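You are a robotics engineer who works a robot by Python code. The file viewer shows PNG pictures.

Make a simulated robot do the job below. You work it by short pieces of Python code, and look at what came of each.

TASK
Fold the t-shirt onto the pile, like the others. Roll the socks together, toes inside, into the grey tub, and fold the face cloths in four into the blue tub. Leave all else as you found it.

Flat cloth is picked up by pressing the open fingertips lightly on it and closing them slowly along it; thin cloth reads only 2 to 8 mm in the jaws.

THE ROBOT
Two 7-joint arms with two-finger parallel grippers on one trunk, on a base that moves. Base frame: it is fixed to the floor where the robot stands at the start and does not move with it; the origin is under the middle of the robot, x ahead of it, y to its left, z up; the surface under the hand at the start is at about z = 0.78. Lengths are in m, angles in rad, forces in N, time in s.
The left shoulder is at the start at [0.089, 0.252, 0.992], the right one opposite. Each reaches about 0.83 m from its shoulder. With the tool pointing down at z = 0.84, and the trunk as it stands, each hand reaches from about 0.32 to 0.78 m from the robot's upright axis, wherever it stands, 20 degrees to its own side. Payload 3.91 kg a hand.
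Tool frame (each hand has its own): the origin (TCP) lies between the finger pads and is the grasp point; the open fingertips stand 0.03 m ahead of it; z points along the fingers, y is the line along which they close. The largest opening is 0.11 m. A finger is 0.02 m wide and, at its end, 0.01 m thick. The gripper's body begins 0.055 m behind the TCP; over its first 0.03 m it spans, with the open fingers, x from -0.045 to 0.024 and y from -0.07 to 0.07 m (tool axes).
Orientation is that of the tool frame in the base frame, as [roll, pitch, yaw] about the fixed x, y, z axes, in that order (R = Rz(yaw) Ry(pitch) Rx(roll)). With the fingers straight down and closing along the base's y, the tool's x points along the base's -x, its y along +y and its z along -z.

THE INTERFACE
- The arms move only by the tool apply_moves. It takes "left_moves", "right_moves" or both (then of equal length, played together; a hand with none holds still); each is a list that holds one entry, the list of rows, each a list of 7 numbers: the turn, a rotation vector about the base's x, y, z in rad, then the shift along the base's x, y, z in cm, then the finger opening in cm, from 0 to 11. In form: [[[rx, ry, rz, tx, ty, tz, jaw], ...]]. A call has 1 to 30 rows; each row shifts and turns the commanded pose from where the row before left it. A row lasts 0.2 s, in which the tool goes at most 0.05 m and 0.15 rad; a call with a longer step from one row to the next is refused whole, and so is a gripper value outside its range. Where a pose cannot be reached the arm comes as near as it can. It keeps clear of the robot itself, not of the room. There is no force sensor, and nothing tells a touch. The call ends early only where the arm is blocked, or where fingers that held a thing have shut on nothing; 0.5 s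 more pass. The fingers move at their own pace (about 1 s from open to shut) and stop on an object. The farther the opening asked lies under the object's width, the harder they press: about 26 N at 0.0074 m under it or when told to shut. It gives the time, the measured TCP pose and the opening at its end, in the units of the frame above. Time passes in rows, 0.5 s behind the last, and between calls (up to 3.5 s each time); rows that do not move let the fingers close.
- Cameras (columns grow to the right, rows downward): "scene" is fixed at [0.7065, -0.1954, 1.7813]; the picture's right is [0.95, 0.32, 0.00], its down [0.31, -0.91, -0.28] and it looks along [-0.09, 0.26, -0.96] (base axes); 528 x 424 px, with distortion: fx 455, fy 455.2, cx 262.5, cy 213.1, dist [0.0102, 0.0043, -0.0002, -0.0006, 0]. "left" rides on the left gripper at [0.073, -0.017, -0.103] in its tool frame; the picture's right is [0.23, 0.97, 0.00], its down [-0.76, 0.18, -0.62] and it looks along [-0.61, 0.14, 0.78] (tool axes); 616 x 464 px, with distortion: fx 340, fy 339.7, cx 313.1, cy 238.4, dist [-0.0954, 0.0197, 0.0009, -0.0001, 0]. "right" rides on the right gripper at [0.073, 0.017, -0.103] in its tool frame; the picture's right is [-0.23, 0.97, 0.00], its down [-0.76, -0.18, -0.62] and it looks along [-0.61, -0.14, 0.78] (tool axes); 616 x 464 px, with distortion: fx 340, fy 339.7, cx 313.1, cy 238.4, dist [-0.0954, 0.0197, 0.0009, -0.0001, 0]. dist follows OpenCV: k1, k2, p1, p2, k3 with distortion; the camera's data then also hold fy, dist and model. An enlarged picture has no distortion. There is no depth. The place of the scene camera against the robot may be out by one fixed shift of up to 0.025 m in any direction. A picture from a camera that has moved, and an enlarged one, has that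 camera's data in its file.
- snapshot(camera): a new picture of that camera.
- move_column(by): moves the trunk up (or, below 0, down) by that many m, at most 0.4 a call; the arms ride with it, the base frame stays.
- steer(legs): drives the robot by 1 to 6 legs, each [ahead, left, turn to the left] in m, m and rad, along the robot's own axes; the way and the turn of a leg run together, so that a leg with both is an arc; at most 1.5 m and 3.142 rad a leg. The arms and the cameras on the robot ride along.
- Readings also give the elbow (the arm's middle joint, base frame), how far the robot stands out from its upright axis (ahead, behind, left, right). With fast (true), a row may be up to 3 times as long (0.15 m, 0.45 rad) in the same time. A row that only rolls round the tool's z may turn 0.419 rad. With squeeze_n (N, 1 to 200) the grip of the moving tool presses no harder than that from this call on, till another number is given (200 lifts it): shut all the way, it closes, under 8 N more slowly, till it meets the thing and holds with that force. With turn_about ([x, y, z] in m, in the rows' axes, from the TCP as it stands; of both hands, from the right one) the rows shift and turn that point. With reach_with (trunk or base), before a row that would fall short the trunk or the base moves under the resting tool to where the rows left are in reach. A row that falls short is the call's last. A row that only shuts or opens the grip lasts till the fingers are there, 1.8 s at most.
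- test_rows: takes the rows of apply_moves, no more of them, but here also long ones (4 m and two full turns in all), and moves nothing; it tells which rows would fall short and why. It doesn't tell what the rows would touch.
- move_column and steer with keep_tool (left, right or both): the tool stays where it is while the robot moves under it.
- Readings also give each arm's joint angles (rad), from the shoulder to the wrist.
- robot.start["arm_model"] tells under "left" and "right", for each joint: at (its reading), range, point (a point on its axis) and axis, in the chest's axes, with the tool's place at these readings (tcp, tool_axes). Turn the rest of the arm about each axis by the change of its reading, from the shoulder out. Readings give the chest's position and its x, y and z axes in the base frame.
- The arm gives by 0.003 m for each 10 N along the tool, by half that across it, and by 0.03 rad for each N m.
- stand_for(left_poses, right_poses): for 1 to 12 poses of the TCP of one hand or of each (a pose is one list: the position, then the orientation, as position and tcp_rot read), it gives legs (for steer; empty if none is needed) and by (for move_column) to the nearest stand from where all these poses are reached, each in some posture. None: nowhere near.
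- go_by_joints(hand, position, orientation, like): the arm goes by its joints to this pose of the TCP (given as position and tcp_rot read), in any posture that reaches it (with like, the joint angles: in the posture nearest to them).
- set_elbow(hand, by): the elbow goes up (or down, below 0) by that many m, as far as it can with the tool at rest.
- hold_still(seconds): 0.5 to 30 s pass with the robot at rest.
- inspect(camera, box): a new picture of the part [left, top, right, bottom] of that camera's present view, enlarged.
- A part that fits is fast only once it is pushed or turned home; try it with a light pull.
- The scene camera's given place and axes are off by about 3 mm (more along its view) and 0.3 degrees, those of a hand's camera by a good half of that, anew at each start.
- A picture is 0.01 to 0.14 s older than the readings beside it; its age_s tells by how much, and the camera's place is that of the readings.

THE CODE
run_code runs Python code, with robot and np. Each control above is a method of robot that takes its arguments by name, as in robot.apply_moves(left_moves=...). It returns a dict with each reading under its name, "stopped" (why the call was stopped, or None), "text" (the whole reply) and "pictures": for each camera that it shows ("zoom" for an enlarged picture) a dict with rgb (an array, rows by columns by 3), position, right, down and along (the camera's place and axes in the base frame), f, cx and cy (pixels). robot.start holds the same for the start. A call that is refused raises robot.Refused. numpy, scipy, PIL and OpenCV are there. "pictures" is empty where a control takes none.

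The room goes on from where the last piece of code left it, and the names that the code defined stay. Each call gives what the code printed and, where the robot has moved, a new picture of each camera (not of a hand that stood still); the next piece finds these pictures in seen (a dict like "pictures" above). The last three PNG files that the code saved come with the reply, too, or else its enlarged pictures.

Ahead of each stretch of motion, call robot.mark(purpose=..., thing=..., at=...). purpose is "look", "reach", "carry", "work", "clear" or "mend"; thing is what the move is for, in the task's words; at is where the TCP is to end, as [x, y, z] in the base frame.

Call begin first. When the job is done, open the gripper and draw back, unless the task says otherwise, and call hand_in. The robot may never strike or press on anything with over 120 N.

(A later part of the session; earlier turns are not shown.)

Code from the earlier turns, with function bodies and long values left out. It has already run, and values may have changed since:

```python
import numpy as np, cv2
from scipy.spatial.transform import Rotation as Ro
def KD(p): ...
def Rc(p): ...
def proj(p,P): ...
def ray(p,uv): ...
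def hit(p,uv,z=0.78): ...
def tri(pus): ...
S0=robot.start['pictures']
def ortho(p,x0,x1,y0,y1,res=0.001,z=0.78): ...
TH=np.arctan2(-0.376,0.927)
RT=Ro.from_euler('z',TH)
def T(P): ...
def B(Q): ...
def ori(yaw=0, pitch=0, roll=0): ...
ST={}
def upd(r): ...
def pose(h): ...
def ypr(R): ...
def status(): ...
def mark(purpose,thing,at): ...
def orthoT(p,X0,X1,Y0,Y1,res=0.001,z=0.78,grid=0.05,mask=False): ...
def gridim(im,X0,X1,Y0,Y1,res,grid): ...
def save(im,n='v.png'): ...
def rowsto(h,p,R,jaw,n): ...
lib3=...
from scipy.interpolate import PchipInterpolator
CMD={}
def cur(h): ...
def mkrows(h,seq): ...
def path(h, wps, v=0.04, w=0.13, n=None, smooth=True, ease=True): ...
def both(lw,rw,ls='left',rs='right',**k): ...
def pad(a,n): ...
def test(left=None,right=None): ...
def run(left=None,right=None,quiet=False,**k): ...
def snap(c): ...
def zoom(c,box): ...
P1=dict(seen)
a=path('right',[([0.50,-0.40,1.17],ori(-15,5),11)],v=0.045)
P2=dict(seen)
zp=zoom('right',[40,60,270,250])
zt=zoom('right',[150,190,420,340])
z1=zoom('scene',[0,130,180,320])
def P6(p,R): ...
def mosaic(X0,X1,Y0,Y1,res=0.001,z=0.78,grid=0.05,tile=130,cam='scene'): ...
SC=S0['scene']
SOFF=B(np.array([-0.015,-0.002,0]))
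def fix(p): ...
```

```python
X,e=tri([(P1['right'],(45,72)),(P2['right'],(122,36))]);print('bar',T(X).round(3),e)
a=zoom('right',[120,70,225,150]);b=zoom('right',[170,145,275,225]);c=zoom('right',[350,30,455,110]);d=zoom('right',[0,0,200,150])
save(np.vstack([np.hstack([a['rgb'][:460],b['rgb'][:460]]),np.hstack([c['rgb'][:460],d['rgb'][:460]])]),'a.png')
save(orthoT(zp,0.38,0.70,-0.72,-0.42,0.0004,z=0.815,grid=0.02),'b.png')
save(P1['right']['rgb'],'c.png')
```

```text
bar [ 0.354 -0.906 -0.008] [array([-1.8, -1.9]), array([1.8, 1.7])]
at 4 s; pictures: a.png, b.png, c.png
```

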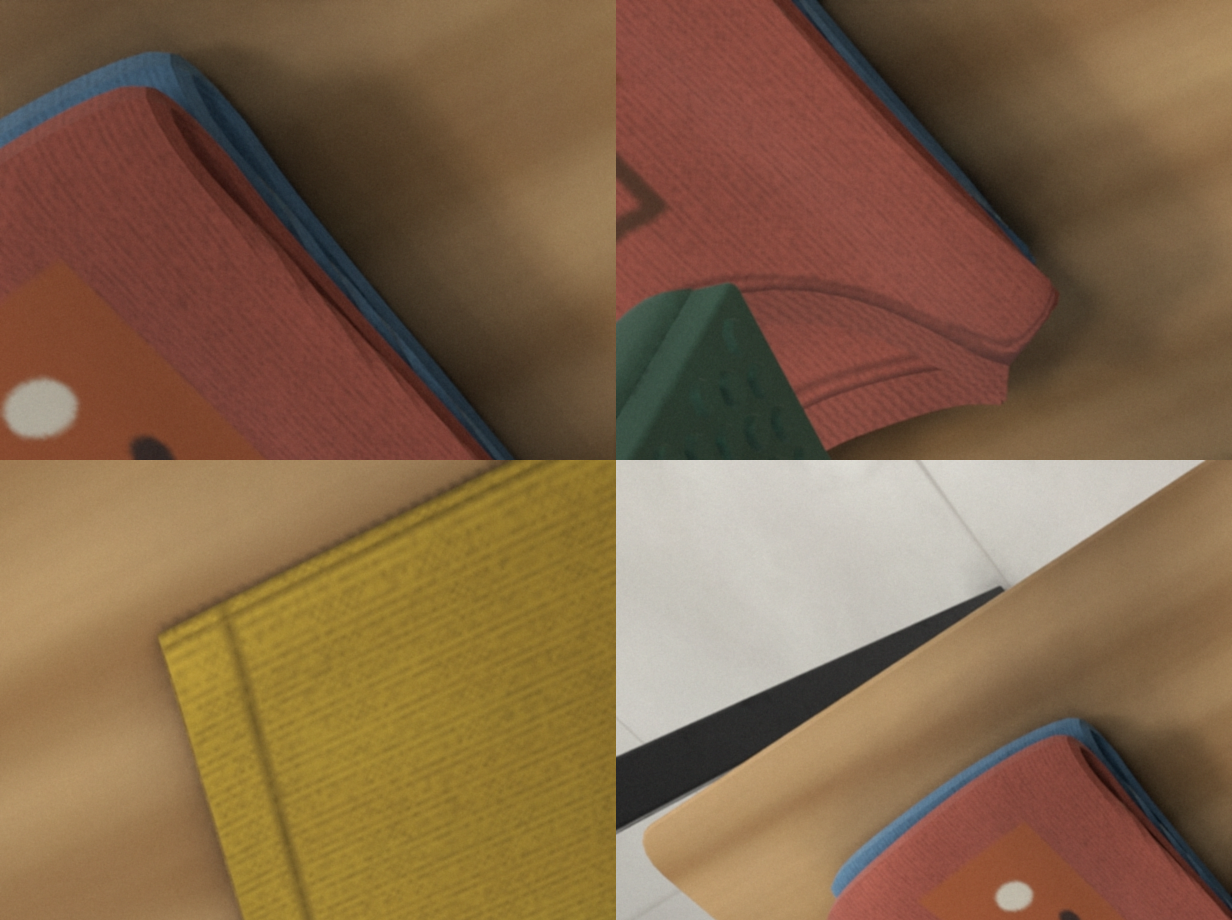

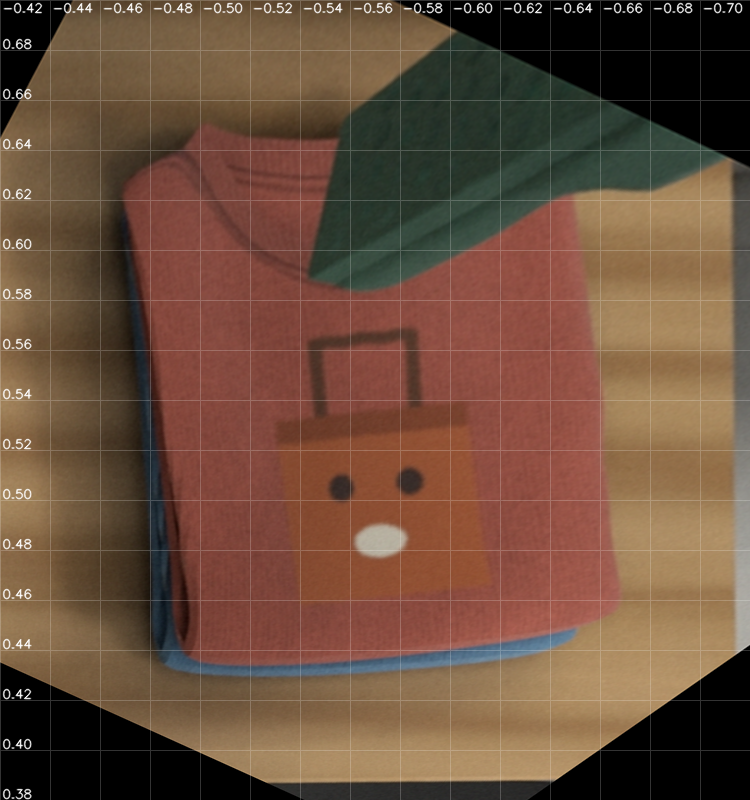

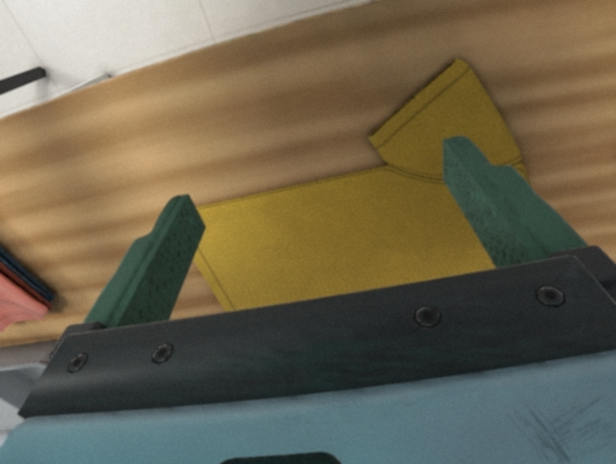

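```python
lib4=r'''
AM=robot.start['arm_model']
def fk(h,q,jac=False):
    m=AM[h];R=np.eye(3);t=np.zeros(3);ax=[];pt=[]
    for i in range(7):
        a=np.array(m['axis'][i]);a=a/np.linalg.norm(a);p=np.array(m['point'][i])
        ax.append(R@a);pt.append(R@p+t)
        Ri=Ro.from_rotvec(a*(q[i]-m['at'][i])).as_matrix()
        t=t+R@(p-Ri@p);R=R@Ri
    P=R@np.array(m['tcp'])+t;Rt=R@np.array(m['tool_axes']).T
    if jac:
        ax=np.array(ax);pt=np.array(pt)
        return P,Rt,np.vstack([np.cross(ax,P-pt).T,ax.T]),pt
    return P,Rt
def chest(base=None,z=None,pitch=None,x=None):
    # chest pose in the table frame
    if base is None: return T(ST['chest position']),T(np.array(ST['chest axes'])).T
    Rz=Ro.from_euler('z',base[2] if len(base)>2 else 0,degrees=True)
    return np.array([base[0],base[1],0])+Rz.apply([0.072 if x is None else x,0,z or 1.0035]),(Rz*Ro.from_euler('y',36.2 if pitch is None else pitch,degrees=True)).as_matrix()
def ik(h,p,R,q0,ch,it=60,null=0.05):
    c,Rc_=ch;pt=Rc_.T@(np.array(p)-c);Rt=Rc_.T@R.as_matrix();q=np.array(q0,float);rg=np.array(AM[h]['range']);mid=rg.mean(1);hw=(rg[:,1]-rg[:,0])/2
    for k in range(it):
        P,Rm,J,pts=fk(h,q,True);e=np.r_[pt-P,0.3*Ro.from_matrix(Rt@Rm.T).as_rotvec()];J=J.copy();J[3:]*=0.3
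        Ji=J.T@np.linalg.inv(J@J.T+1e-4*np.eye(6));g=-((q-mid)/hw)**7
        dq=Ji@e+(null*(np.eye(7)-np.linalg.pinv(J)@J)@g if k<it-8 else 0)
        dq*=min(1,0.3/max(1e-9,np.abs(dq).max()));q=np.clip(q+dq,rg[:,0],rg[:,1])
    P,Rm,J,pts=fk(h,q,True);err=np.linalg.norm(np.r_[pt-P,0.3*Ro.from_matrix(Rt@Rm.T).as_rotvec()])
    return q,err,np.minimum(q-rg[:,0],rg[:,1]-q),Rc_@pts[3]+c
def chain(h,poses,ch,q0=None,pr=True):
    q=np.array(ST[h+'_joint angles']) if q0 is None else q0
    out=[]
    for x in poses:
        q,err,mg,el=ik(h,x[0],x[1],q,ch,null=0.3);out.append((err,mg.min()))
        if pr: print(h[0],np.round(x[0],2),ypr(x[1]).round(0),'q',q.round(2),'err %.3f margin %.2f j%d'%(err,mg.min(),mg.argmin()+1),'elb',el.round(2))
    return q,np.array(out)
def lean(yaw,az,t):
    # jaws turned by yaw; fingers lean by t degrees toward the table direction az (0=+X, 90=+Y)
    a=np.radians(az)
    return Ro.from_rotvec(np.radians(t)*np.array([np.sin(a),-np.cos(a),0]))*ori(yaw)
def tcp(tip,R): return np.array(tip,float)-0.03*R.apply([0,0,1])
'''
open('lib4.py','w').write(lib4);exec(lib4)
print(lean(0,0,30).apply([0,0,1]),lean(0,90,30).apply([0,0,1]))
for h in('left','right'):
    P,Rm=fk(h,ST[h+'_joint angles']);c,Rc_=chest();print(Rc_@P+c,pose(h)[0])
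for bx in (0.12,0.2):
  ch=chest([bx,-0.08]);print('base',bx)
  for h,tips in(('left',[(0.47,0.08),(0.76,0.08)]),('right',[(0.56,-0.22),(0.66,-0.22)])):
    ps=[]
    for tip,t,yw in [(tips[0],0,-30),(tips[0],0,-90),(tips[1],0,-90),(tips[1],20,-90),(tips[1],40,-90)]:
        R=lean(yw,180,t);ps.append((tcp([*tip,0.785],R),R))
    chain(h,ps,ch)
```

```text
[ 0.5        0.        -0.8660254] [ 3.06161700e-17  5.00000000e-01 -8.66025404e-01]
[0.49443551 0.36132948 0.99533974] [0.49477282 0.36158266 0.9953    ]
[ 0.48011184 -0.30035328  1.12561278] [ 0.48021375 -0.30010923  1.1255    ]
base 0.12
l [0.47 0.08 0.82] [-30.  -0.   0.] q [ 2.3   0.79 -1.62  2.44  1.63 -1.53  1.12] err 0.000 margin 0.08 j4 elb [0.46 0.39 1.02]
l [0.47 0.08 0.82] [-90.  -0.   0.] q [ 2.3   0.79 -1.62  2.44  1.63 -1.53  0.07] err 0.000 margin 0.08 j4 elb [0.46 0.39 1.02]
l [0.76 0.08 0.82] [-90.  -0.   0.] q [ 2.27  0.42 -1.64  1.22  1.64 -1.55 -0.77] err 0.000 margin 0.46 j6 elb [0.52 0.28 1.01]
l [0.77 0.08 0.81] [-90.  -0. -20.] q [ 2.25  0.1  -1.76  0.52  1.9  -1.84 -1.14] err 0.000 margin 0.17 j6 elb [0.54 0.18 1.  ]
l [0.78 0.08 0.81] [-90.  -0. -40.] q [ 2.19 -0.12 -1.73  0.03  1.88 -2.01 -1.37] err 0.074 margin 0.00 j4 elb [0.54 0.1  0.98]
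r [ 0.56 -0.22  0.82] [-30.  -0.   0.] q [ 2.31  0.68 -1.65  2.11 -1.5   1.52 -1.2 ] err 0.000 margin 0.41 j4 elb [ 0.48 -0.52  1.02]
r [ 0.56 -0.22  0.82] [-90.  -0.   0.] q [ 2.31  0.68 -1.65  2.11 -1.5   1.52 -0.15] err 0.000 margin 0.41 j4 elb [ 0.48 -0.52  1.02]
r [ 0.66 -0.22  0.82] [-90.  -0.   0.] q [ 2.31  0.57 -1.67  1.71 -1.49  1.51 -0.44] err 0.000 margin 0.49 j6 elb [ 0.5  -0.49  1.02]
r [ 0.67 -0.22  0.81] [-90.  -0. -20.] q [ 2.35  0.42 -1.81  1.34 -1.13  1.65 -0.68] err 0.000 margin 0.36 j6 elb [ 0.52 -0.44  1.03]
r [ 0.68 -0.22  0.81] [-90.  -0. -40.] q [ 2.32  0.19 -2.02  0.88 -0.8   1.9  -0.94] err 0.000 margin 0.11 j6 elb [ 0.54 -0.37  1.02]
base 0.2
l [0.47 0.08 0.82] [-30.  -0.   0.] q [ 2.31  0.78 -1.6   2.51  1.64 -1.52  1.39] err 0.078 margin 0.00 j4 elb [0.54 0.38 1.02]
l [0.47 0.08 0.82] [-90.  -0.   0.] q [ 2.31  0.78 -1.6   2.51  1.64 -1.52  0.34] err 0.078 margin 0.00 j4 elb [0.54 0.38 1.02]
l [0.76 0.08 0.82] [-90.  -0.   0.] q [ 2.28  0.59 -1.65  1.64  1.64 -1.54 -0.52] err 0.000 margin 0.47 j6 elb [0.58 0.33 1.01]
l [0.77 0.08 0.81] [-90.  -0. -20.] q [ 2.31  0.42 -1.77  1.25  1.97 -1.7  -0.76] err 0.000 margin 0.30 j6 elb [0.6  0.28 1.02]
l [0.78 0.08 0.81] [-90.  -0. -40.] q [ 2.25  0.17 -1.92  0.71  2.21 -2.01 -1.02] err 0.000 margin 0.00 j6 elb [0.62 0.2  1.  ]
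r [ 0.56 -0.22  0.82] [-30.  -0.   0.] q [ 2.32  0.72 -1.64  2.38 -1.51  1.51 -0.96] err 0.000 margin 0.13 j4 elb [ 0.56 -0.53  1.02]
r [ 0.56 -0.22  0.82] [-90.  -0.   0.] q [ 2.32  0.72 -1.64  2.38 -1.51  1.51  0.09] err 0.000 margin 0.13 j4 elb [ 0.56 -0.53  1.02]
r [ 0.66 -0.22  0.82] [-90.  -0.   0.] q [ 2.31  0.67 -1.66  2.03 -1.5   1.52 -0.21] err 0.000 margin 0.48 j4 elb [ 0.57 -0.51  1.02]
r [ 0.67 -0.22  0.81] [-90.  -0. -20.] q [ 2.34  0.57 -1.75  1.73 -1.16  1.6  -0.44] err 0.000 margin 0.41 j6 elb [ 0.58 -0.49  1.03]
r [ 0.68 -0.22  0.81] [-90.  -0. -40.] q [ 2.34  0.42 -1.91  1.41 -0.84  1.74 -0.66] err 0.000 margin 0.26 j6 elb [ 0.6  -0.44  1.03]
at 4 s; pictures: none, as the robot has not moved
```

```python
lib5=r'''
def baseT():
    b=ST['robot x, y, heading'];return np.r_[T([b[0],b[1],0])[:2],np.degrees(b[2]-TH)]
def drive(X,Y,yaw=0,**k):
    b=baseT();a=np.radians(b[2]);d=np.array([X,Y])-b[:2];tr=np.radians(yaw)-a
    am=a+(tr/2 if abs(tr)>1e-3 else 0);sc_=1 if abs(tr)<1e-3 else (tr/2)/np.sin(tr/2)
    leg=[float(sc_*(np.cos(am)*d[0]+np.sin(am)*d[1])),float(sc_*(-np.sin(am)*d[0]+np.cos(am)*d[1])),float(tr)]
    r=upd(robot.steer(legs=[leg],**k))
    for h in list(CMD):
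        p,R=pose(h);CMD[h]=(p,R,CMD[h][2])
    if r['stopped']: print(r['text'])
    print('base',baseT().round(3));return r
def ok(left=None,right=None):
    r=test(left,right);return 'fall short' not in r['text'] or 'no row' in r['text'].lower()
def tip(h):
    p,R=pose(h);return p+0.03*R.apply([0,0,1])
def W(t,R,j=None): return (tcp(t,R),R,j)
'''
open('lib5.py','w').write(lib5);exec(lib5)
mark('reach','t-shirt',[0.476,0.09,0.86])
drive(0.13,-0.05)
R=ori(-90)
a,b=both([W([0.476,0.088,0.83],R,3.2)],[W([0.556,-0.22,0.83],R,2.8)],v=0.045,w=0.14)
print(len(a))
test(a,b)
```

```text
base [ 0.13  -0.054 -0.726]
13
every row is in reach
at 5 s; pictures: scene, right, left
```

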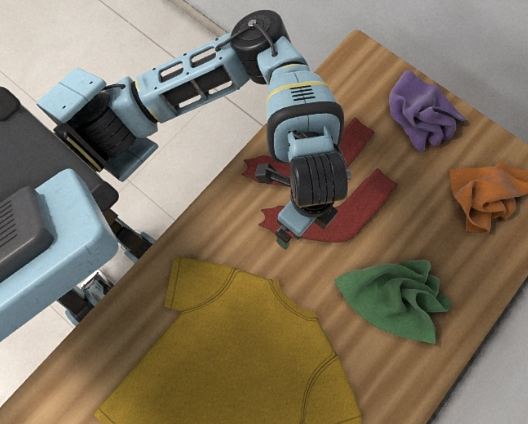

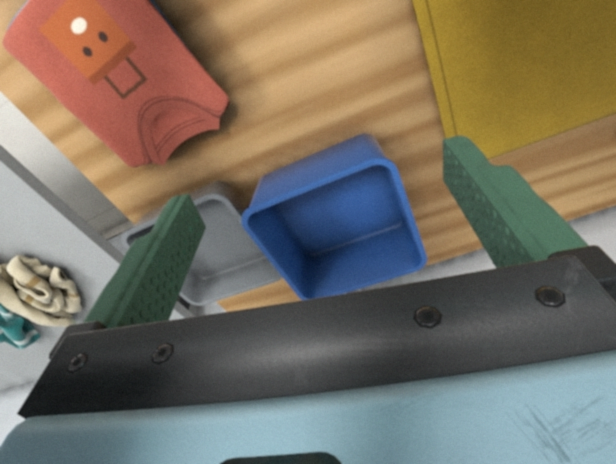

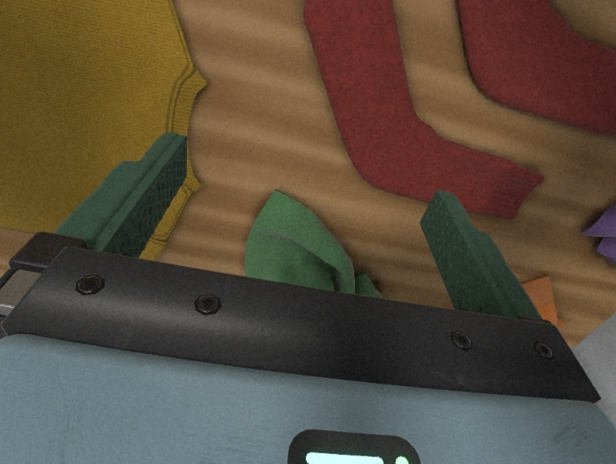

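```python
P3=dict(seen)
zt3=zoom('right',[100,115,440,330]); zp3=zoom('right',[0,0,250,185])
for nm,u2,u3 in [('blue rim near right',(256,290),(243,216)),('blue rim near left',(378,250),(390,160)),('pile shoulder',(243,199),(228,100)),('collar',(236,213),(219,129))]:
    X,e=tri([(P2['right'],u2),(P3['right'],u3)]);print(nm,T(X).round(3),e)
save(np.hstack([orthoT(zt3,0.68,1.05,-0.78,-0.28,0.0007,z=0.865),orthoT(zt3,0.68,1.05,-0.78,-0.28,0.0007,z=0.825)]),'a.png')
save(zt3['rgb'],'b.png')
r=run(a,b)
```

```text
blue rim near right [ 0.733 -0.502  0.901] [array([ 0.1, -0. ]), array([-0.2,  0. ])]
blue rim near left [ 0.745 -0.317  0.886] [array([-1.2, -0.2]), array([1.5, 0.1])]
pile shoulder [ 0.622 -0.466  0.833] [array([ 0.5, -0.1]), array([-0.7,  0.1])]
collar [ 0.657 -0.507  0.802] [array([-0.5,  0.1]), array([ 0.6, -0.1])]
left [0.4764 0.0871 0.8596] [-90.1  -0.1  -0.2] w 0.032 q [ 2.5   0.73 -1.65  2.41  1.81 -1.49  0.1 ] elb [0.48 0.39 1.07]
right [ 0.5565 -0.2204  0.8599] [-90.3  -0.1   0. ] w 0.0279 q [ 2.6   0.74 -1.84  2.16 -1.32  1.42 -0.21] elb [ 0.46 -0.51  1.09]
base [ 0.13  -0.054] -0.7 chest [ 0.203 -0.055  1.004] trunk [-0.251, 0.263] out [0.49, 0.32, 0.52, 0.52] t 8.5 stopped None
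at 8 s; pictures: scene, right, left, a.png, b.png
```

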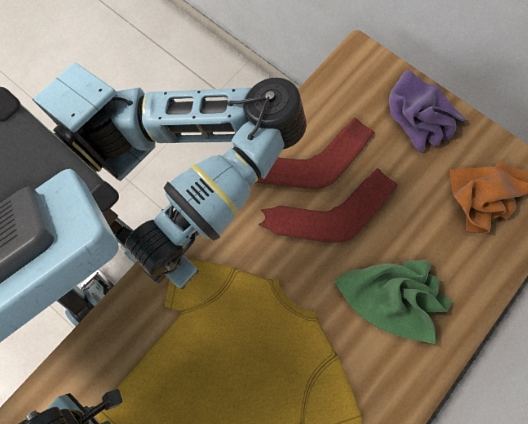

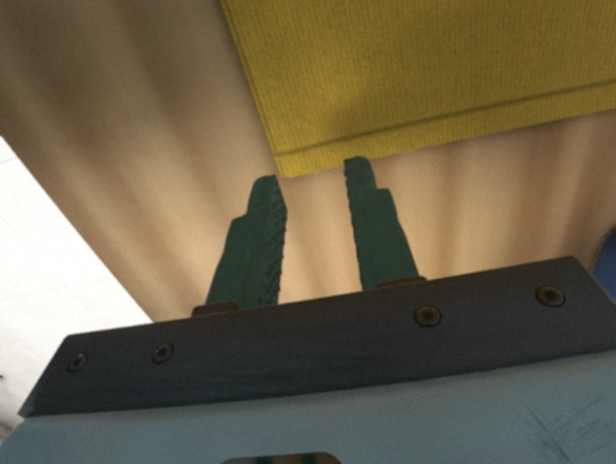

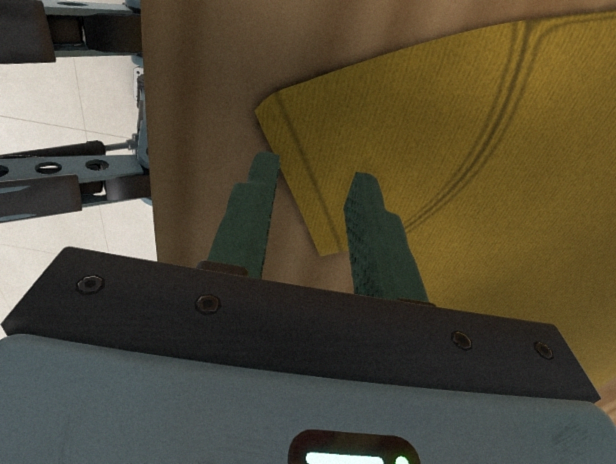

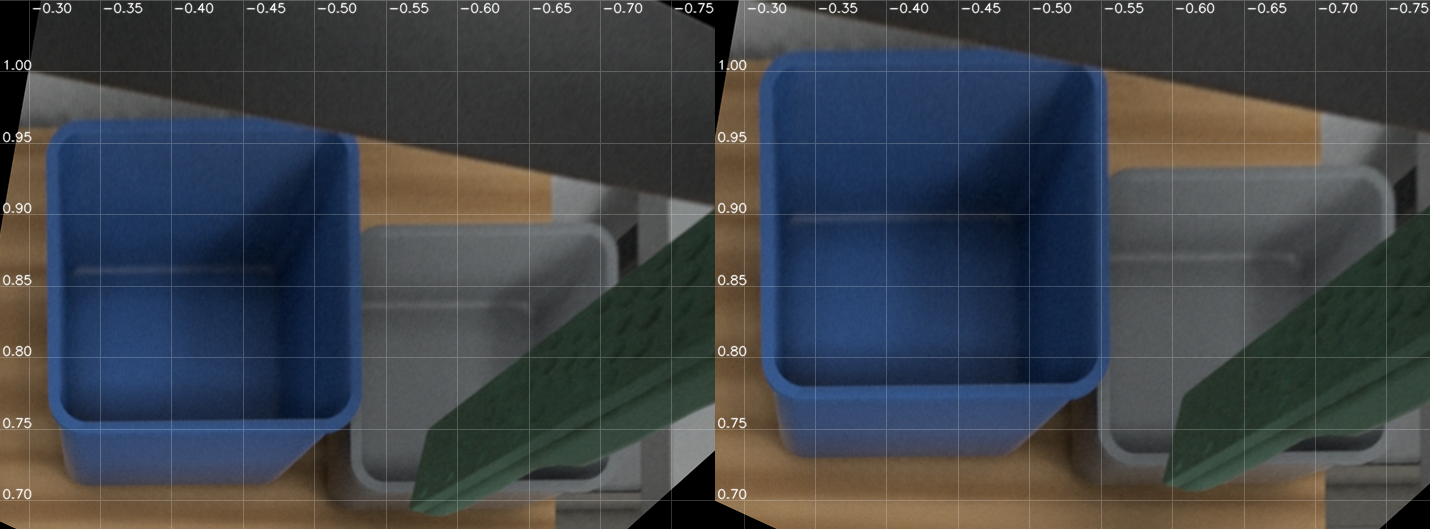

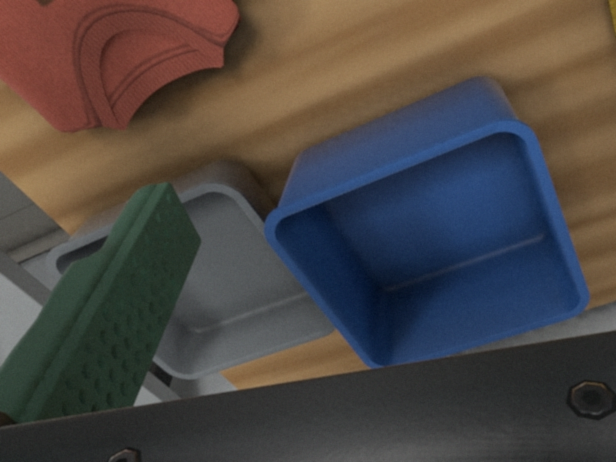

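```python
lib6=r'''
def handview(h,p=None,c=None,r=0.08,res=0.00025,z=0.782,fing=None,grid=0.02):
    p=p or snap(h);t=tip(h) if c is None else np.array(c);X0,X1,Y0,Y1=t[0]-r,t[0]+r,t[1]-r,t[1]+r
    im=orthoT(p,X0,X1,Y0,Y1,res,z,grid);R=pose(h)[1];w=ST[h+'_width'];t=tip(h)
    if fing is not None: t,R,w=np.array(fing[0]),fing[1],fing[2]
    for s in(1,-1):
        q=t+R.apply([[-.01,s*w/2,0],[.01,s*w/2,0],[.01,s*(w/2+.01),0],[-.01,s*(w/2+.01),0]])
        cv2.polylines(im,[np.c_[(Y1-q[:,1])/res,(X1-q[:,0])/res].round().astype(np.int32)],True,(255,0,255),1)
    return im
def hs(*ims):
    H=min(i.shape[0] for i in ims);return np.hstack([i[:H] for i in ims])
'''
open('lib6.py','w').write(lib6);exec(lib6)
P4=dict(seen)
save(hs(handview('left',P4['left']),handview('right',P4['right'])),'a.png')
for nm,l in [('hem corner',[(P2['right'],(376,59)),(P4['right'],(281,177))]),('sleeve low',[(P1['right'],(369,137)),(P4['left'],(321,256))])]:
    X,e=tri(l);print(nm,T(X).round(4),e)
# fingertip check
for h in('left','right'):
    p,R=pose(h);w=ST[h+'_width']
    print(h,proj(P4[h],B(p+R.apply([[.01,w/2,.03],[.01,-w/2,.03],[-.01,w/2,.03],[-.01,-w/2,.03]]))).round(1))
a=zoom('left',[230,130,400,260]);b=zoom('right',[230,130,400,260]);save(hs(a['rgb'],b['rgb']),'b.png')
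```

```text
hem corner [ 0.5345 -0.2358  0.7891] [array([ 0.3, -0.8]), array([1.4, 0.8])]
sleeve low [0.4974 0.0087 0.7851] [array([-0.1,  2.5]), array([-3. , -1.9])]
left [[354.9 169.5]
 [282.1 153.9]
 [342.1 207.1]
 [274.4 193.6]]
right [[339.9 154.7]
 [276.8 168.3]
 [347.8 194.1]
 [289.2 205.7]]
at 8 s; pictures: a.png, b.png
```

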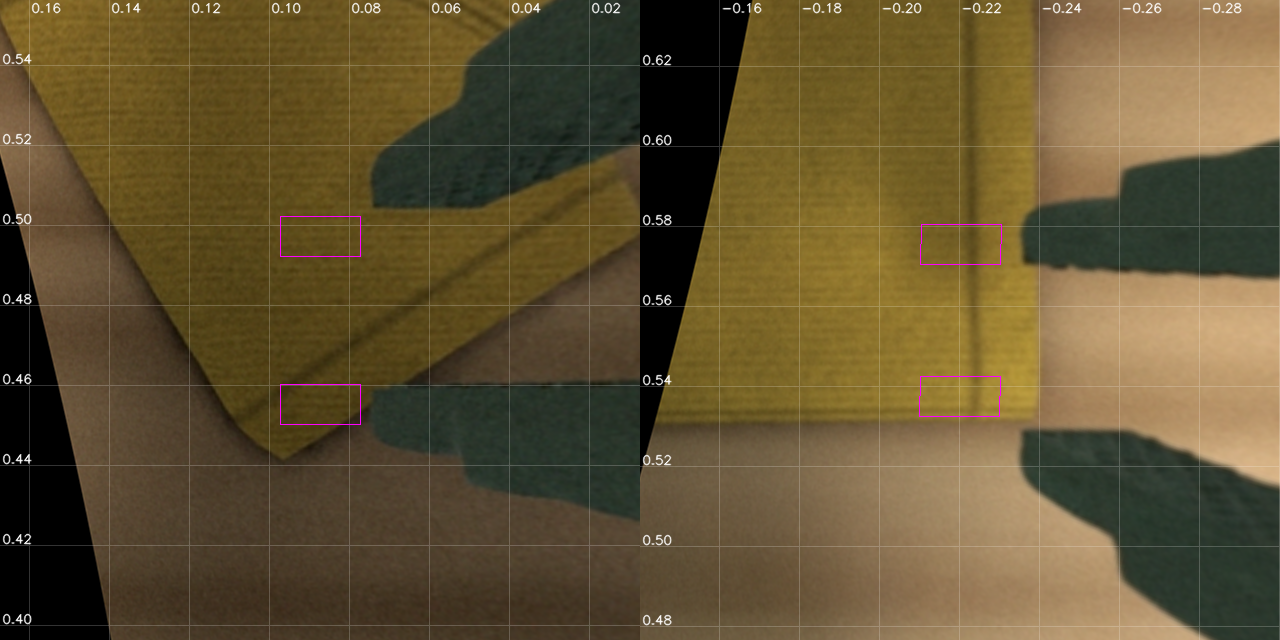

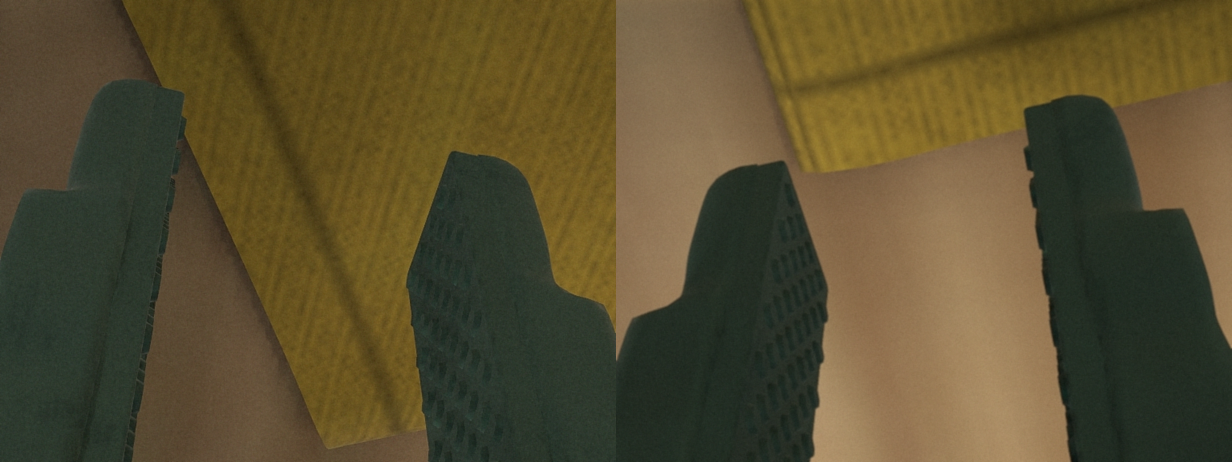

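```python
R=ori(-90)
mark('reach','t-shirt',[0.475,0.088,0.81])
a,b=both([W([0.475,0.089,0.787],R),W([0.475,0.089,0.7795],R)],[W([0.5535,-0.222,0.787],R),W([0.5535,-0.222,0.7795],R)],v=0.02)
r=run(a,b)
print(tip('left'),tip('right'))
```

```text
left off by [ 0.0006 -0.0012  0.0045] 0.002
left [0.4756 0.0878 0.814 ] [-89.9  -0.   -0.1] w 0.032 q [ 2.42  0.73 -1.74  2.44  1.66 -1.43  0.13] elb [0.49 0.39 1.04]
right [ 0.5539 -0.2227  0.8112] [-90.1  -0.1   0. ] w 0.0279 q [ 2.53  0.74 -1.91  2.19 -1.44  1.34 -0.18] elb [ 0.47 -0.51  1.07]
base [ 0.13  -0.054] -0.7 chest [ 0.203 -0.055  1.003] trunk [-0.251, 0.263] out [0.49, 0.32, 0.52, 0.53] t 9.8 stopped None
[0.47552691 0.08779039 0.78400004] [ 0.5539515  -0.22266615  0.78120007]
at 10 s; pictures: scene, right, left
```

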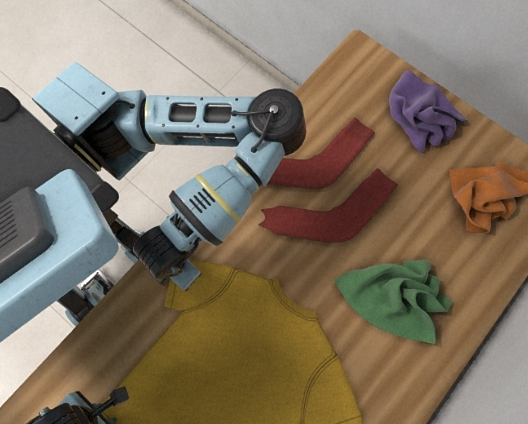

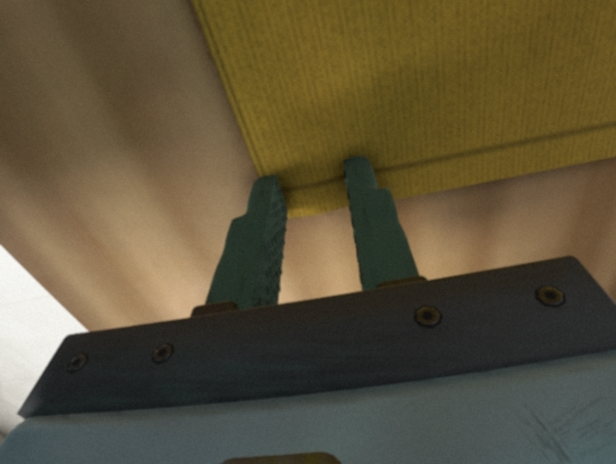

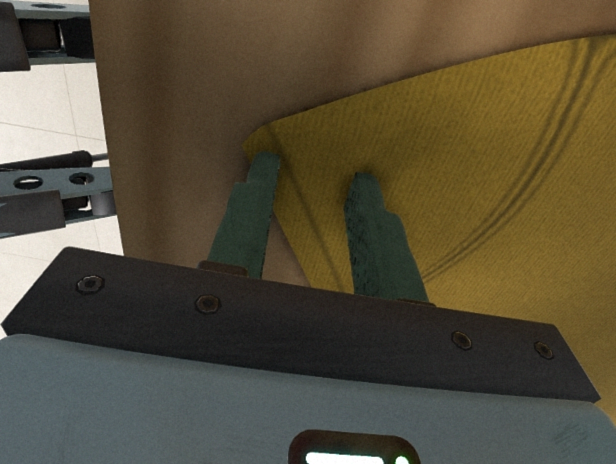

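```python
lib7=r'''
def pinch(h,fixed=None,n=5,z=None,wend=0.4):
    # close slowly; the finger on the side 'fixed' (a table direction) stays where it is
    p,R,j=cur(h);p=p.copy()
    if z is not None: p[2]=z-0.03*R.apply([0,0,1])[2]
    d=np.zeros(3)
    if fixed is not None:
        y=R.apply([0,1,0]);y[2]=0;y/=np.linalg.norm(y);d=y*np.sign(y[:2]@np.array(fixed)[:2])
    out=[]
    for k in range(1,n+1):
        w=j*(1-k/n);out.append((p+d*(j-max(w,wend))/200,R,w))
    return out+[out[-1]]
'''
open('lib7.py','w').write(lib7);exec(lib7)
mark('work','t-shirt',[0.489,0.089,0.812])
r=run(pinch('left',[1,0],z=0.782),pinch('right',[1,0],z=0.7795))
a=zoom('left',[220,100,420,250]);b=zoom('right',[220,100,420,250]);save(hs(a['rgb'],b['rgb']),'b.png')
```

```text
left [0.4882 0.0881 0.8144] [-90.1   0.1   0.1] w 0.002 q [ 2.41  0.73 -1.74  2.4   1.66 -1.44  0.08] elb [0.49 0.39 1.04]
right [ 0.5651 -0.2229  0.8111] [-90.1  -0.3   0. ] w 0.0041 q [ 2.52  0.74 -1.9   2.15 -1.44  1.34 -0.22] elb [ 0.47 -0.51  1.06]
base [ 0.13  -0.054] -0.7 chest [ 0.202 -0.055  1.003] trunk [-0.251, 0.263] out [0.5, 0.32, 0.52, 0.52] t 11.1 stopped None
at 11 s; pictures: scene, right, left, b.png
```

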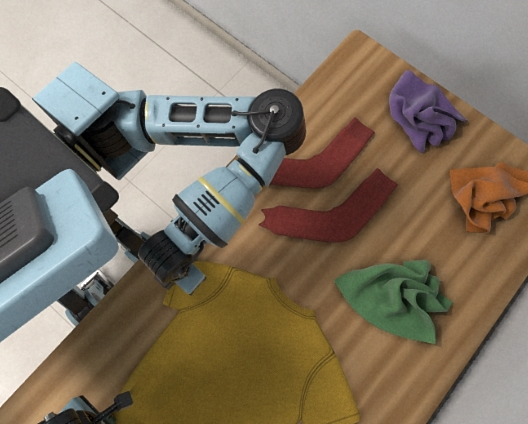

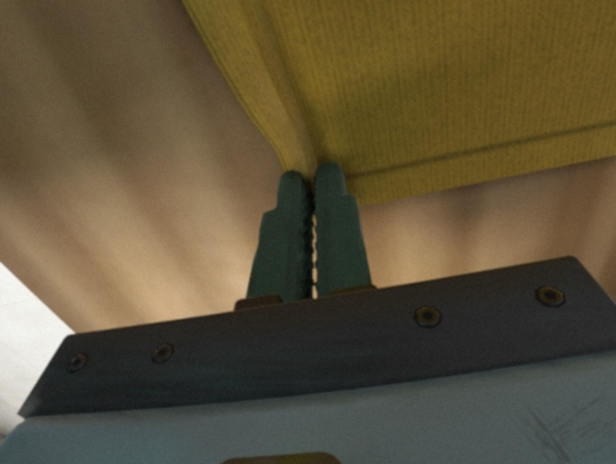

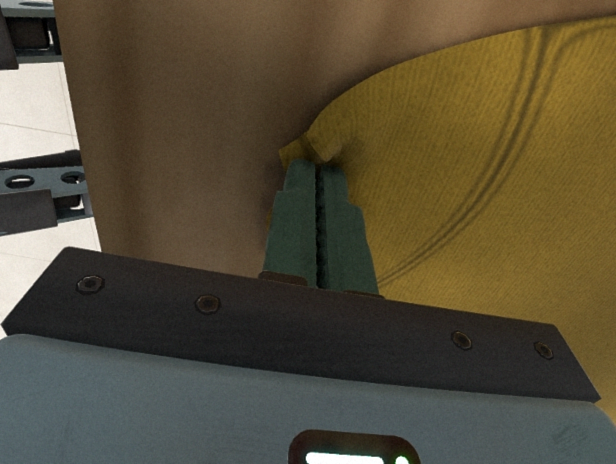

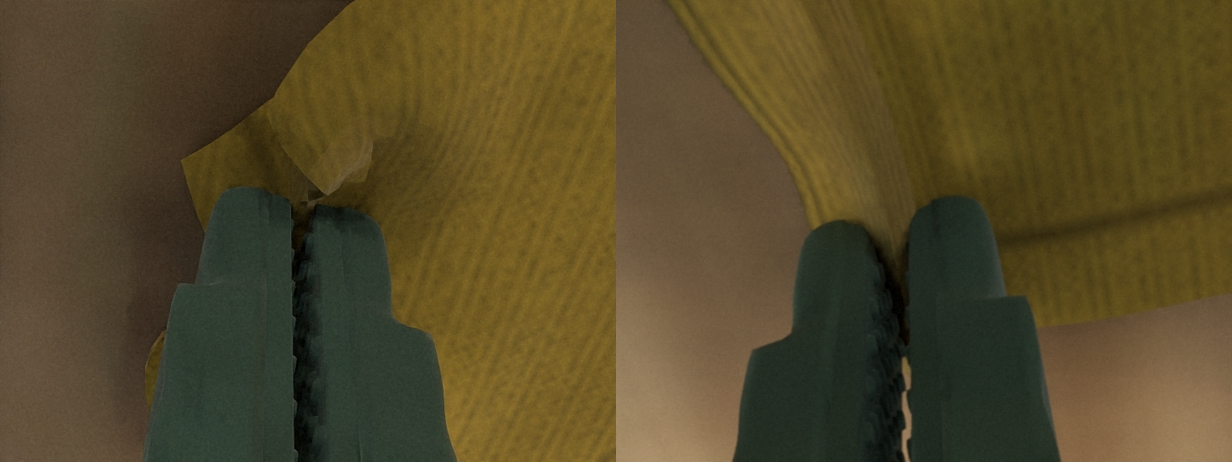

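```python
def arcp(p0,p1,th,k=0.9):
    p0=np.array(p0,float);p1=np.array(p1,float);r=np.linalg.norm((p1-p0)[:2])/2;t=np.radians(th)
    p=p0+(p1-p0)*(1-np.cos(t))/2;p[2]+=k*r*np.sin(t);return p
L0,L1=[0.489,0.089,0.786],[0.731,0.089,0.796]
R0,R1=[0.5655,-0.222,0.783],[0.645,-0.222,0.794]
def seg(ths):
    a=[W(arcp(L0,L1,t),lean(-90,180,20*t/180),0) for t in ths]
    b=[W(arcp(R0,R1,t,1.0),lean(-90,180,35*t/180),0) for t in ths]
    return a,b
a,b=seg([6,16,28,40,52,64,76,88,100,112,124,136,148,160,170,177,180]);test(a,b)
a,b=seg([6,16,28,40,52,64,76])
mark('work','t-shirt',tcp(L1,lean(-90,180,20)))
r=run(a,b)
```

```text
every row is in reach
left [0.5856 0.0889 0.9248] [-90.1  -0.   -8.5] w 0.002 q [ 2.53  0.64 -1.62  1.89  2.01 -1.68 -0.31] elb [0.49 0.37 1.08]
right [ 0.6037 -0.2223  0.8548] [-90.2  -0.3 -14.8] w 0.0039 q [ 2.5   0.64 -1.83  1.8  -1.12  1.56 -0.48] elb [ 0.49 -0.48  1.07]
base [ 0.13  -0.054] -0.7 chest [ 0.203 -0.055  1.004] trunk [-0.251, 0.263] out [0.58, 0.32, 0.49, 0.5] t 14.2 stopped None
at 14 s; pictures: scene, right, left
```

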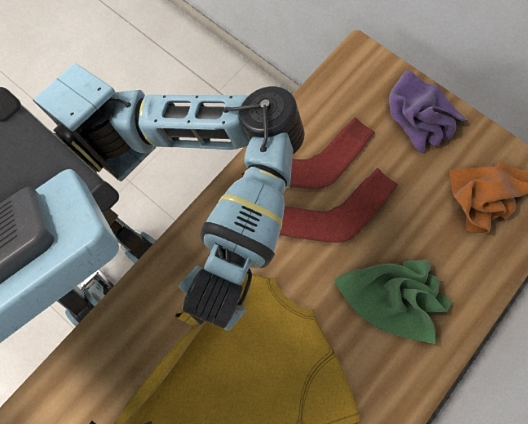

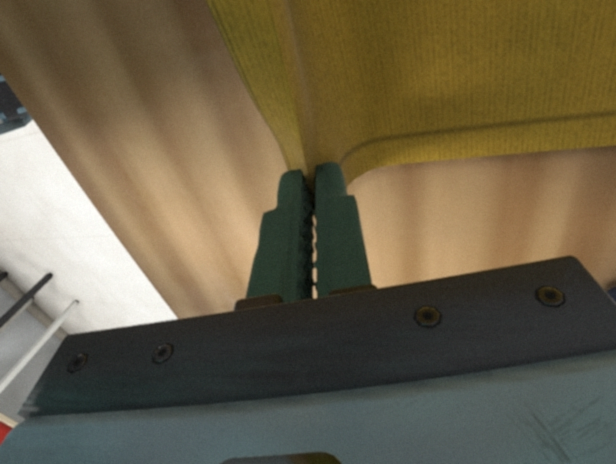

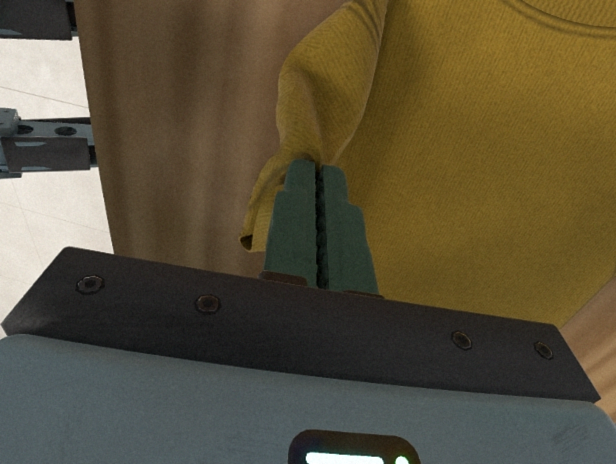

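```python
a,b=seg([88,100,112,124,136,148,160,170])
r=run(a,b)
save(mosaic(0.45,0.95,-0.28,0.28,0.0007),'a.png')
```

```text
left [0.7396 0.0882 0.8428] [-90.1   0.3 -18.9] w 0.0019 q [ 2.31  0.3  -1.69  1.    1.92 -1.8  -0.85] elb [0.55 0.26 1.02]
right [ 0.6614 -0.2227  0.8264] [-90.3  -0.1 -33.1] w 0.0039 q [ 2.36  0.42 -1.87  1.25 -0.95  1.81 -0.77] elb [ 0.53 -0.42  1.03]
base [ 0.13  -0.054] -0.7 chest [ 0.203 -0.055  1.004] trunk [-0.251, 0.263] out [0.73, 0.32, 0.39, 0.44] t 16.5 stopped None
at 17 s; pictures: scene, right, left, a.png
```

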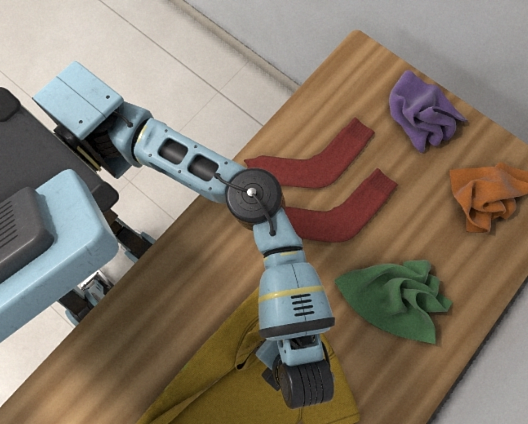

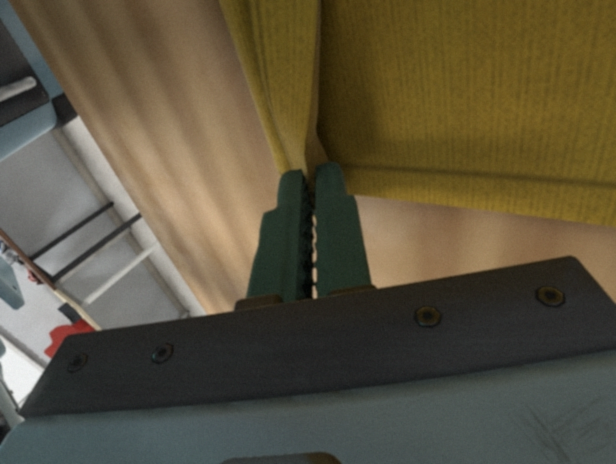

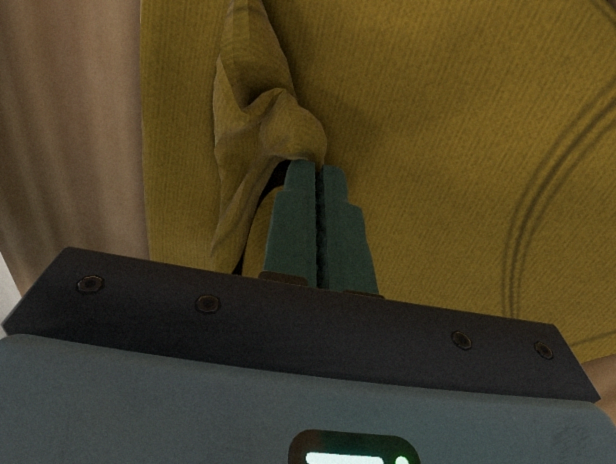

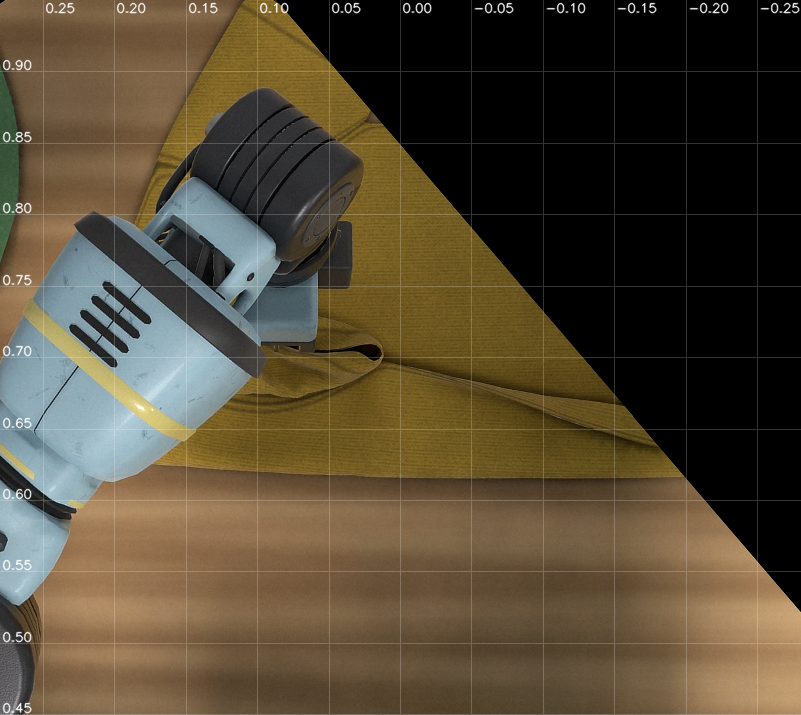

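```python
mark('clear','t-shirt',[0.755,0.089,0.825])
a,b=both([W([0.727,0.089,0.797],lean(-90,180,20),0),W([0.735,0.089,0.798],lean(-90,180,16),2.0),W([0.752,0.089,0.799],lean(-90,180,8),3.2)],
         [W([0.644,-0.222,0.793],lean(-90,180,33),0),W([0.652,-0.222,0.796],lean(-90,180,25),2.0),W([0.668,-0.222,0.795],lean(-90,180,10),3.0)],v=0.015,w=0.09)
print([round(x[2],1) for x in a],[round(x[2],1) for x in b])
a=[W([0.728,0.089,0.803],lean(-90,180,20),0),W([0.727,0.089,0.797],lean(-90,180,20),0),W([0.731,0.089,0.798],lean(-90,180,18),1.2),W([0.738,0.089,0.799],lean(-90,180,14),2.2),W([0.747,0.089,0.799],lean(-90,180,10),3.2),W([0.754,0.089,0.799],lean(-90,180,6),3.2)]
b=[W([0.644,-0.222,0.796],lean(-90,180,34),0),W([0.644,-0.222,0.793],lean(-90,180,34),0),W([0.648,-0.222,0.795],lean(-90,180,30),1.2),W([0.655,-0.222,0.796],lean(-90,180,23),2.2),W([0.663,-0.222,0.795],lean(-90,180,16),3.0),W([0.67,-0.222,0.794],lean(-90,180,9),3.0)]
r=run(a,b)
```

```text
[0.0, 0.0, 1.5, 2.4, 2.9, 3.2] [0.1, 1.3, 2.2, 2.5, 2.8, 3.0]
left [0.7581 0.0882 0.8284] [-90.1  -0.1  -6.2] w 0.0325 q [ 2.33  0.36 -1.73  1.16  1.8  -1.6  -0.79] elb [0.54 0.28 1.03]
right [ 0.6752 -0.223   0.8242] [-90.1  -0.3  -9.1] w 0.0299 q [ 2.44  0.55 -1.87  1.57 -1.23  1.49 -0.62] elb [ 0.51 -0.46  1.06]
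base [ 0.13  -0.054] -0.7 chest [ 0.203 -0.055  1.005] trunk [-0.251, 0.263] out [0.7, 0.32, 0.42, 0.48] t 18.3 stopped None
at 18 s; pictures: scene, right, left
```

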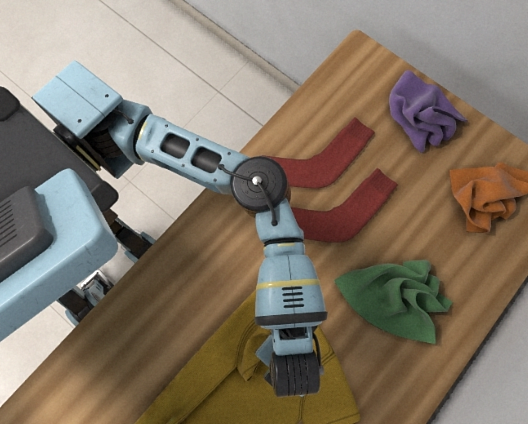

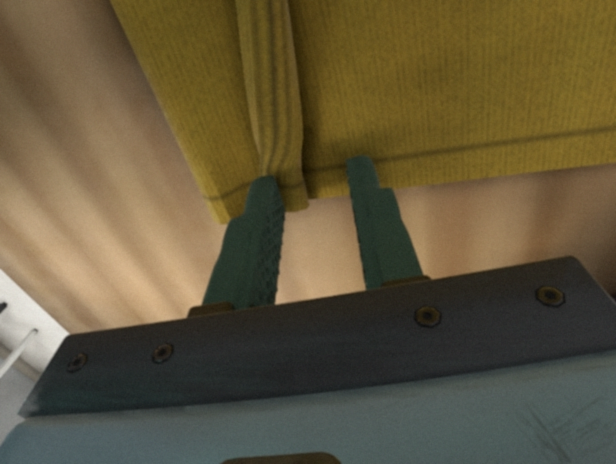

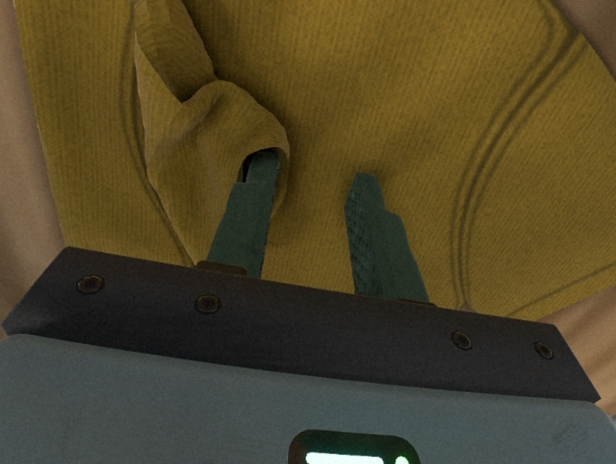

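```python
R=ori(-90)
mark('work','t-shirt',[0.81,0.089,0.89])
a,b=both([W([0.785,0.089,0.797],R),W([0.808,0.089,0.803],R),W([0.815,0.089,0.85],R)],[W([0.695,-0.222,0.791],R),W([0.715,-0.222,0.794],R),W([0.73,-0.222,0.85],R)],v=0.018)
if ok(a,b): r=run(a,b)
```

```text
every row is in reach
left [0.8155 0.0887 0.8803] [-90.1  -0.   -0.4] w 0.0325 q [ 2.42  0.22 -1.74  0.83  1.81 -1.62 -0.97] elb [0.55 0.24 1.05]
right [ 0.7303 -0.2225  0.8804] [-90.    0.   -0.2] w 0.0299 q [ 2.54  0.49 -1.84  1.41 -1.26  1.52 -0.7 ] elb [ 0.51 -0.44  1.08]
base [ 0.13  -0.054] -0.7 chest [ 0.204 -0.055  0.997] trunk [-0.251, 0.263] out [0.74, 0.32, 0.37, 0.46] t 20.2 stopped None
at 20 s; pictures: scene, right, left
```

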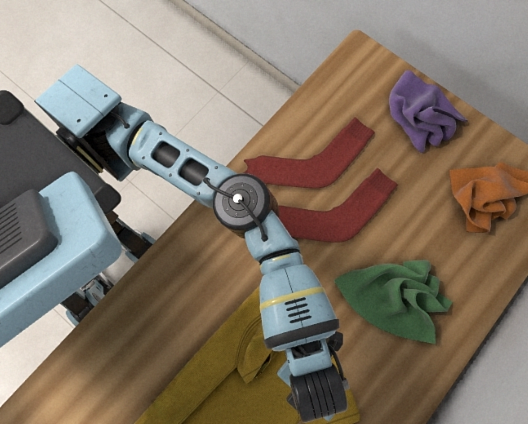

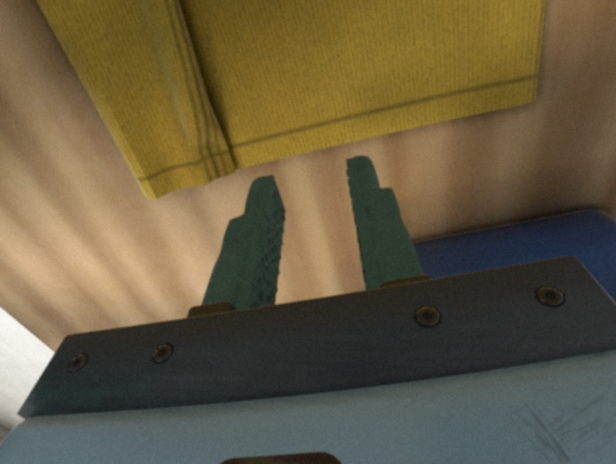

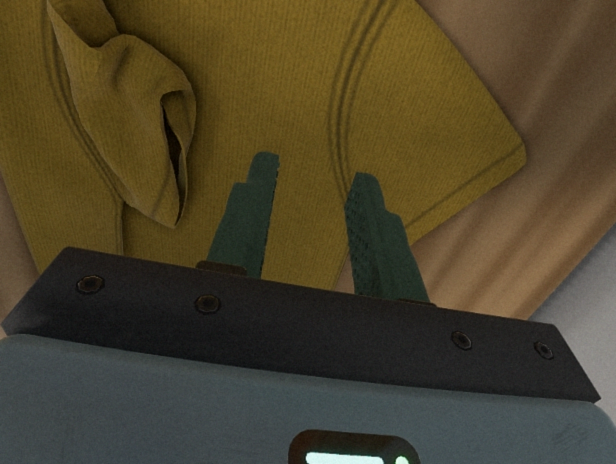

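```python
P5=dict(seen)
save(mosaic(0.58,0.85,-0.1,0.25,0.0004),'a.png')
zl=zoom('left',[0,0,310,250]);save(hs(zl['rgb'],zoom('right',[80,40,280,210])['rgb']),'b.png')
save(hs(orthoT(P5['left'],0.58,1.0,-0.1,0.22,0.0006,z=0.786),orthoT(P5['right'],0.58,1.0,-0.35,-0.1,0.0006,z=0.783)),'c.png')
```

```text
at 20 s; pictures: a.png, b.png, c.png
```

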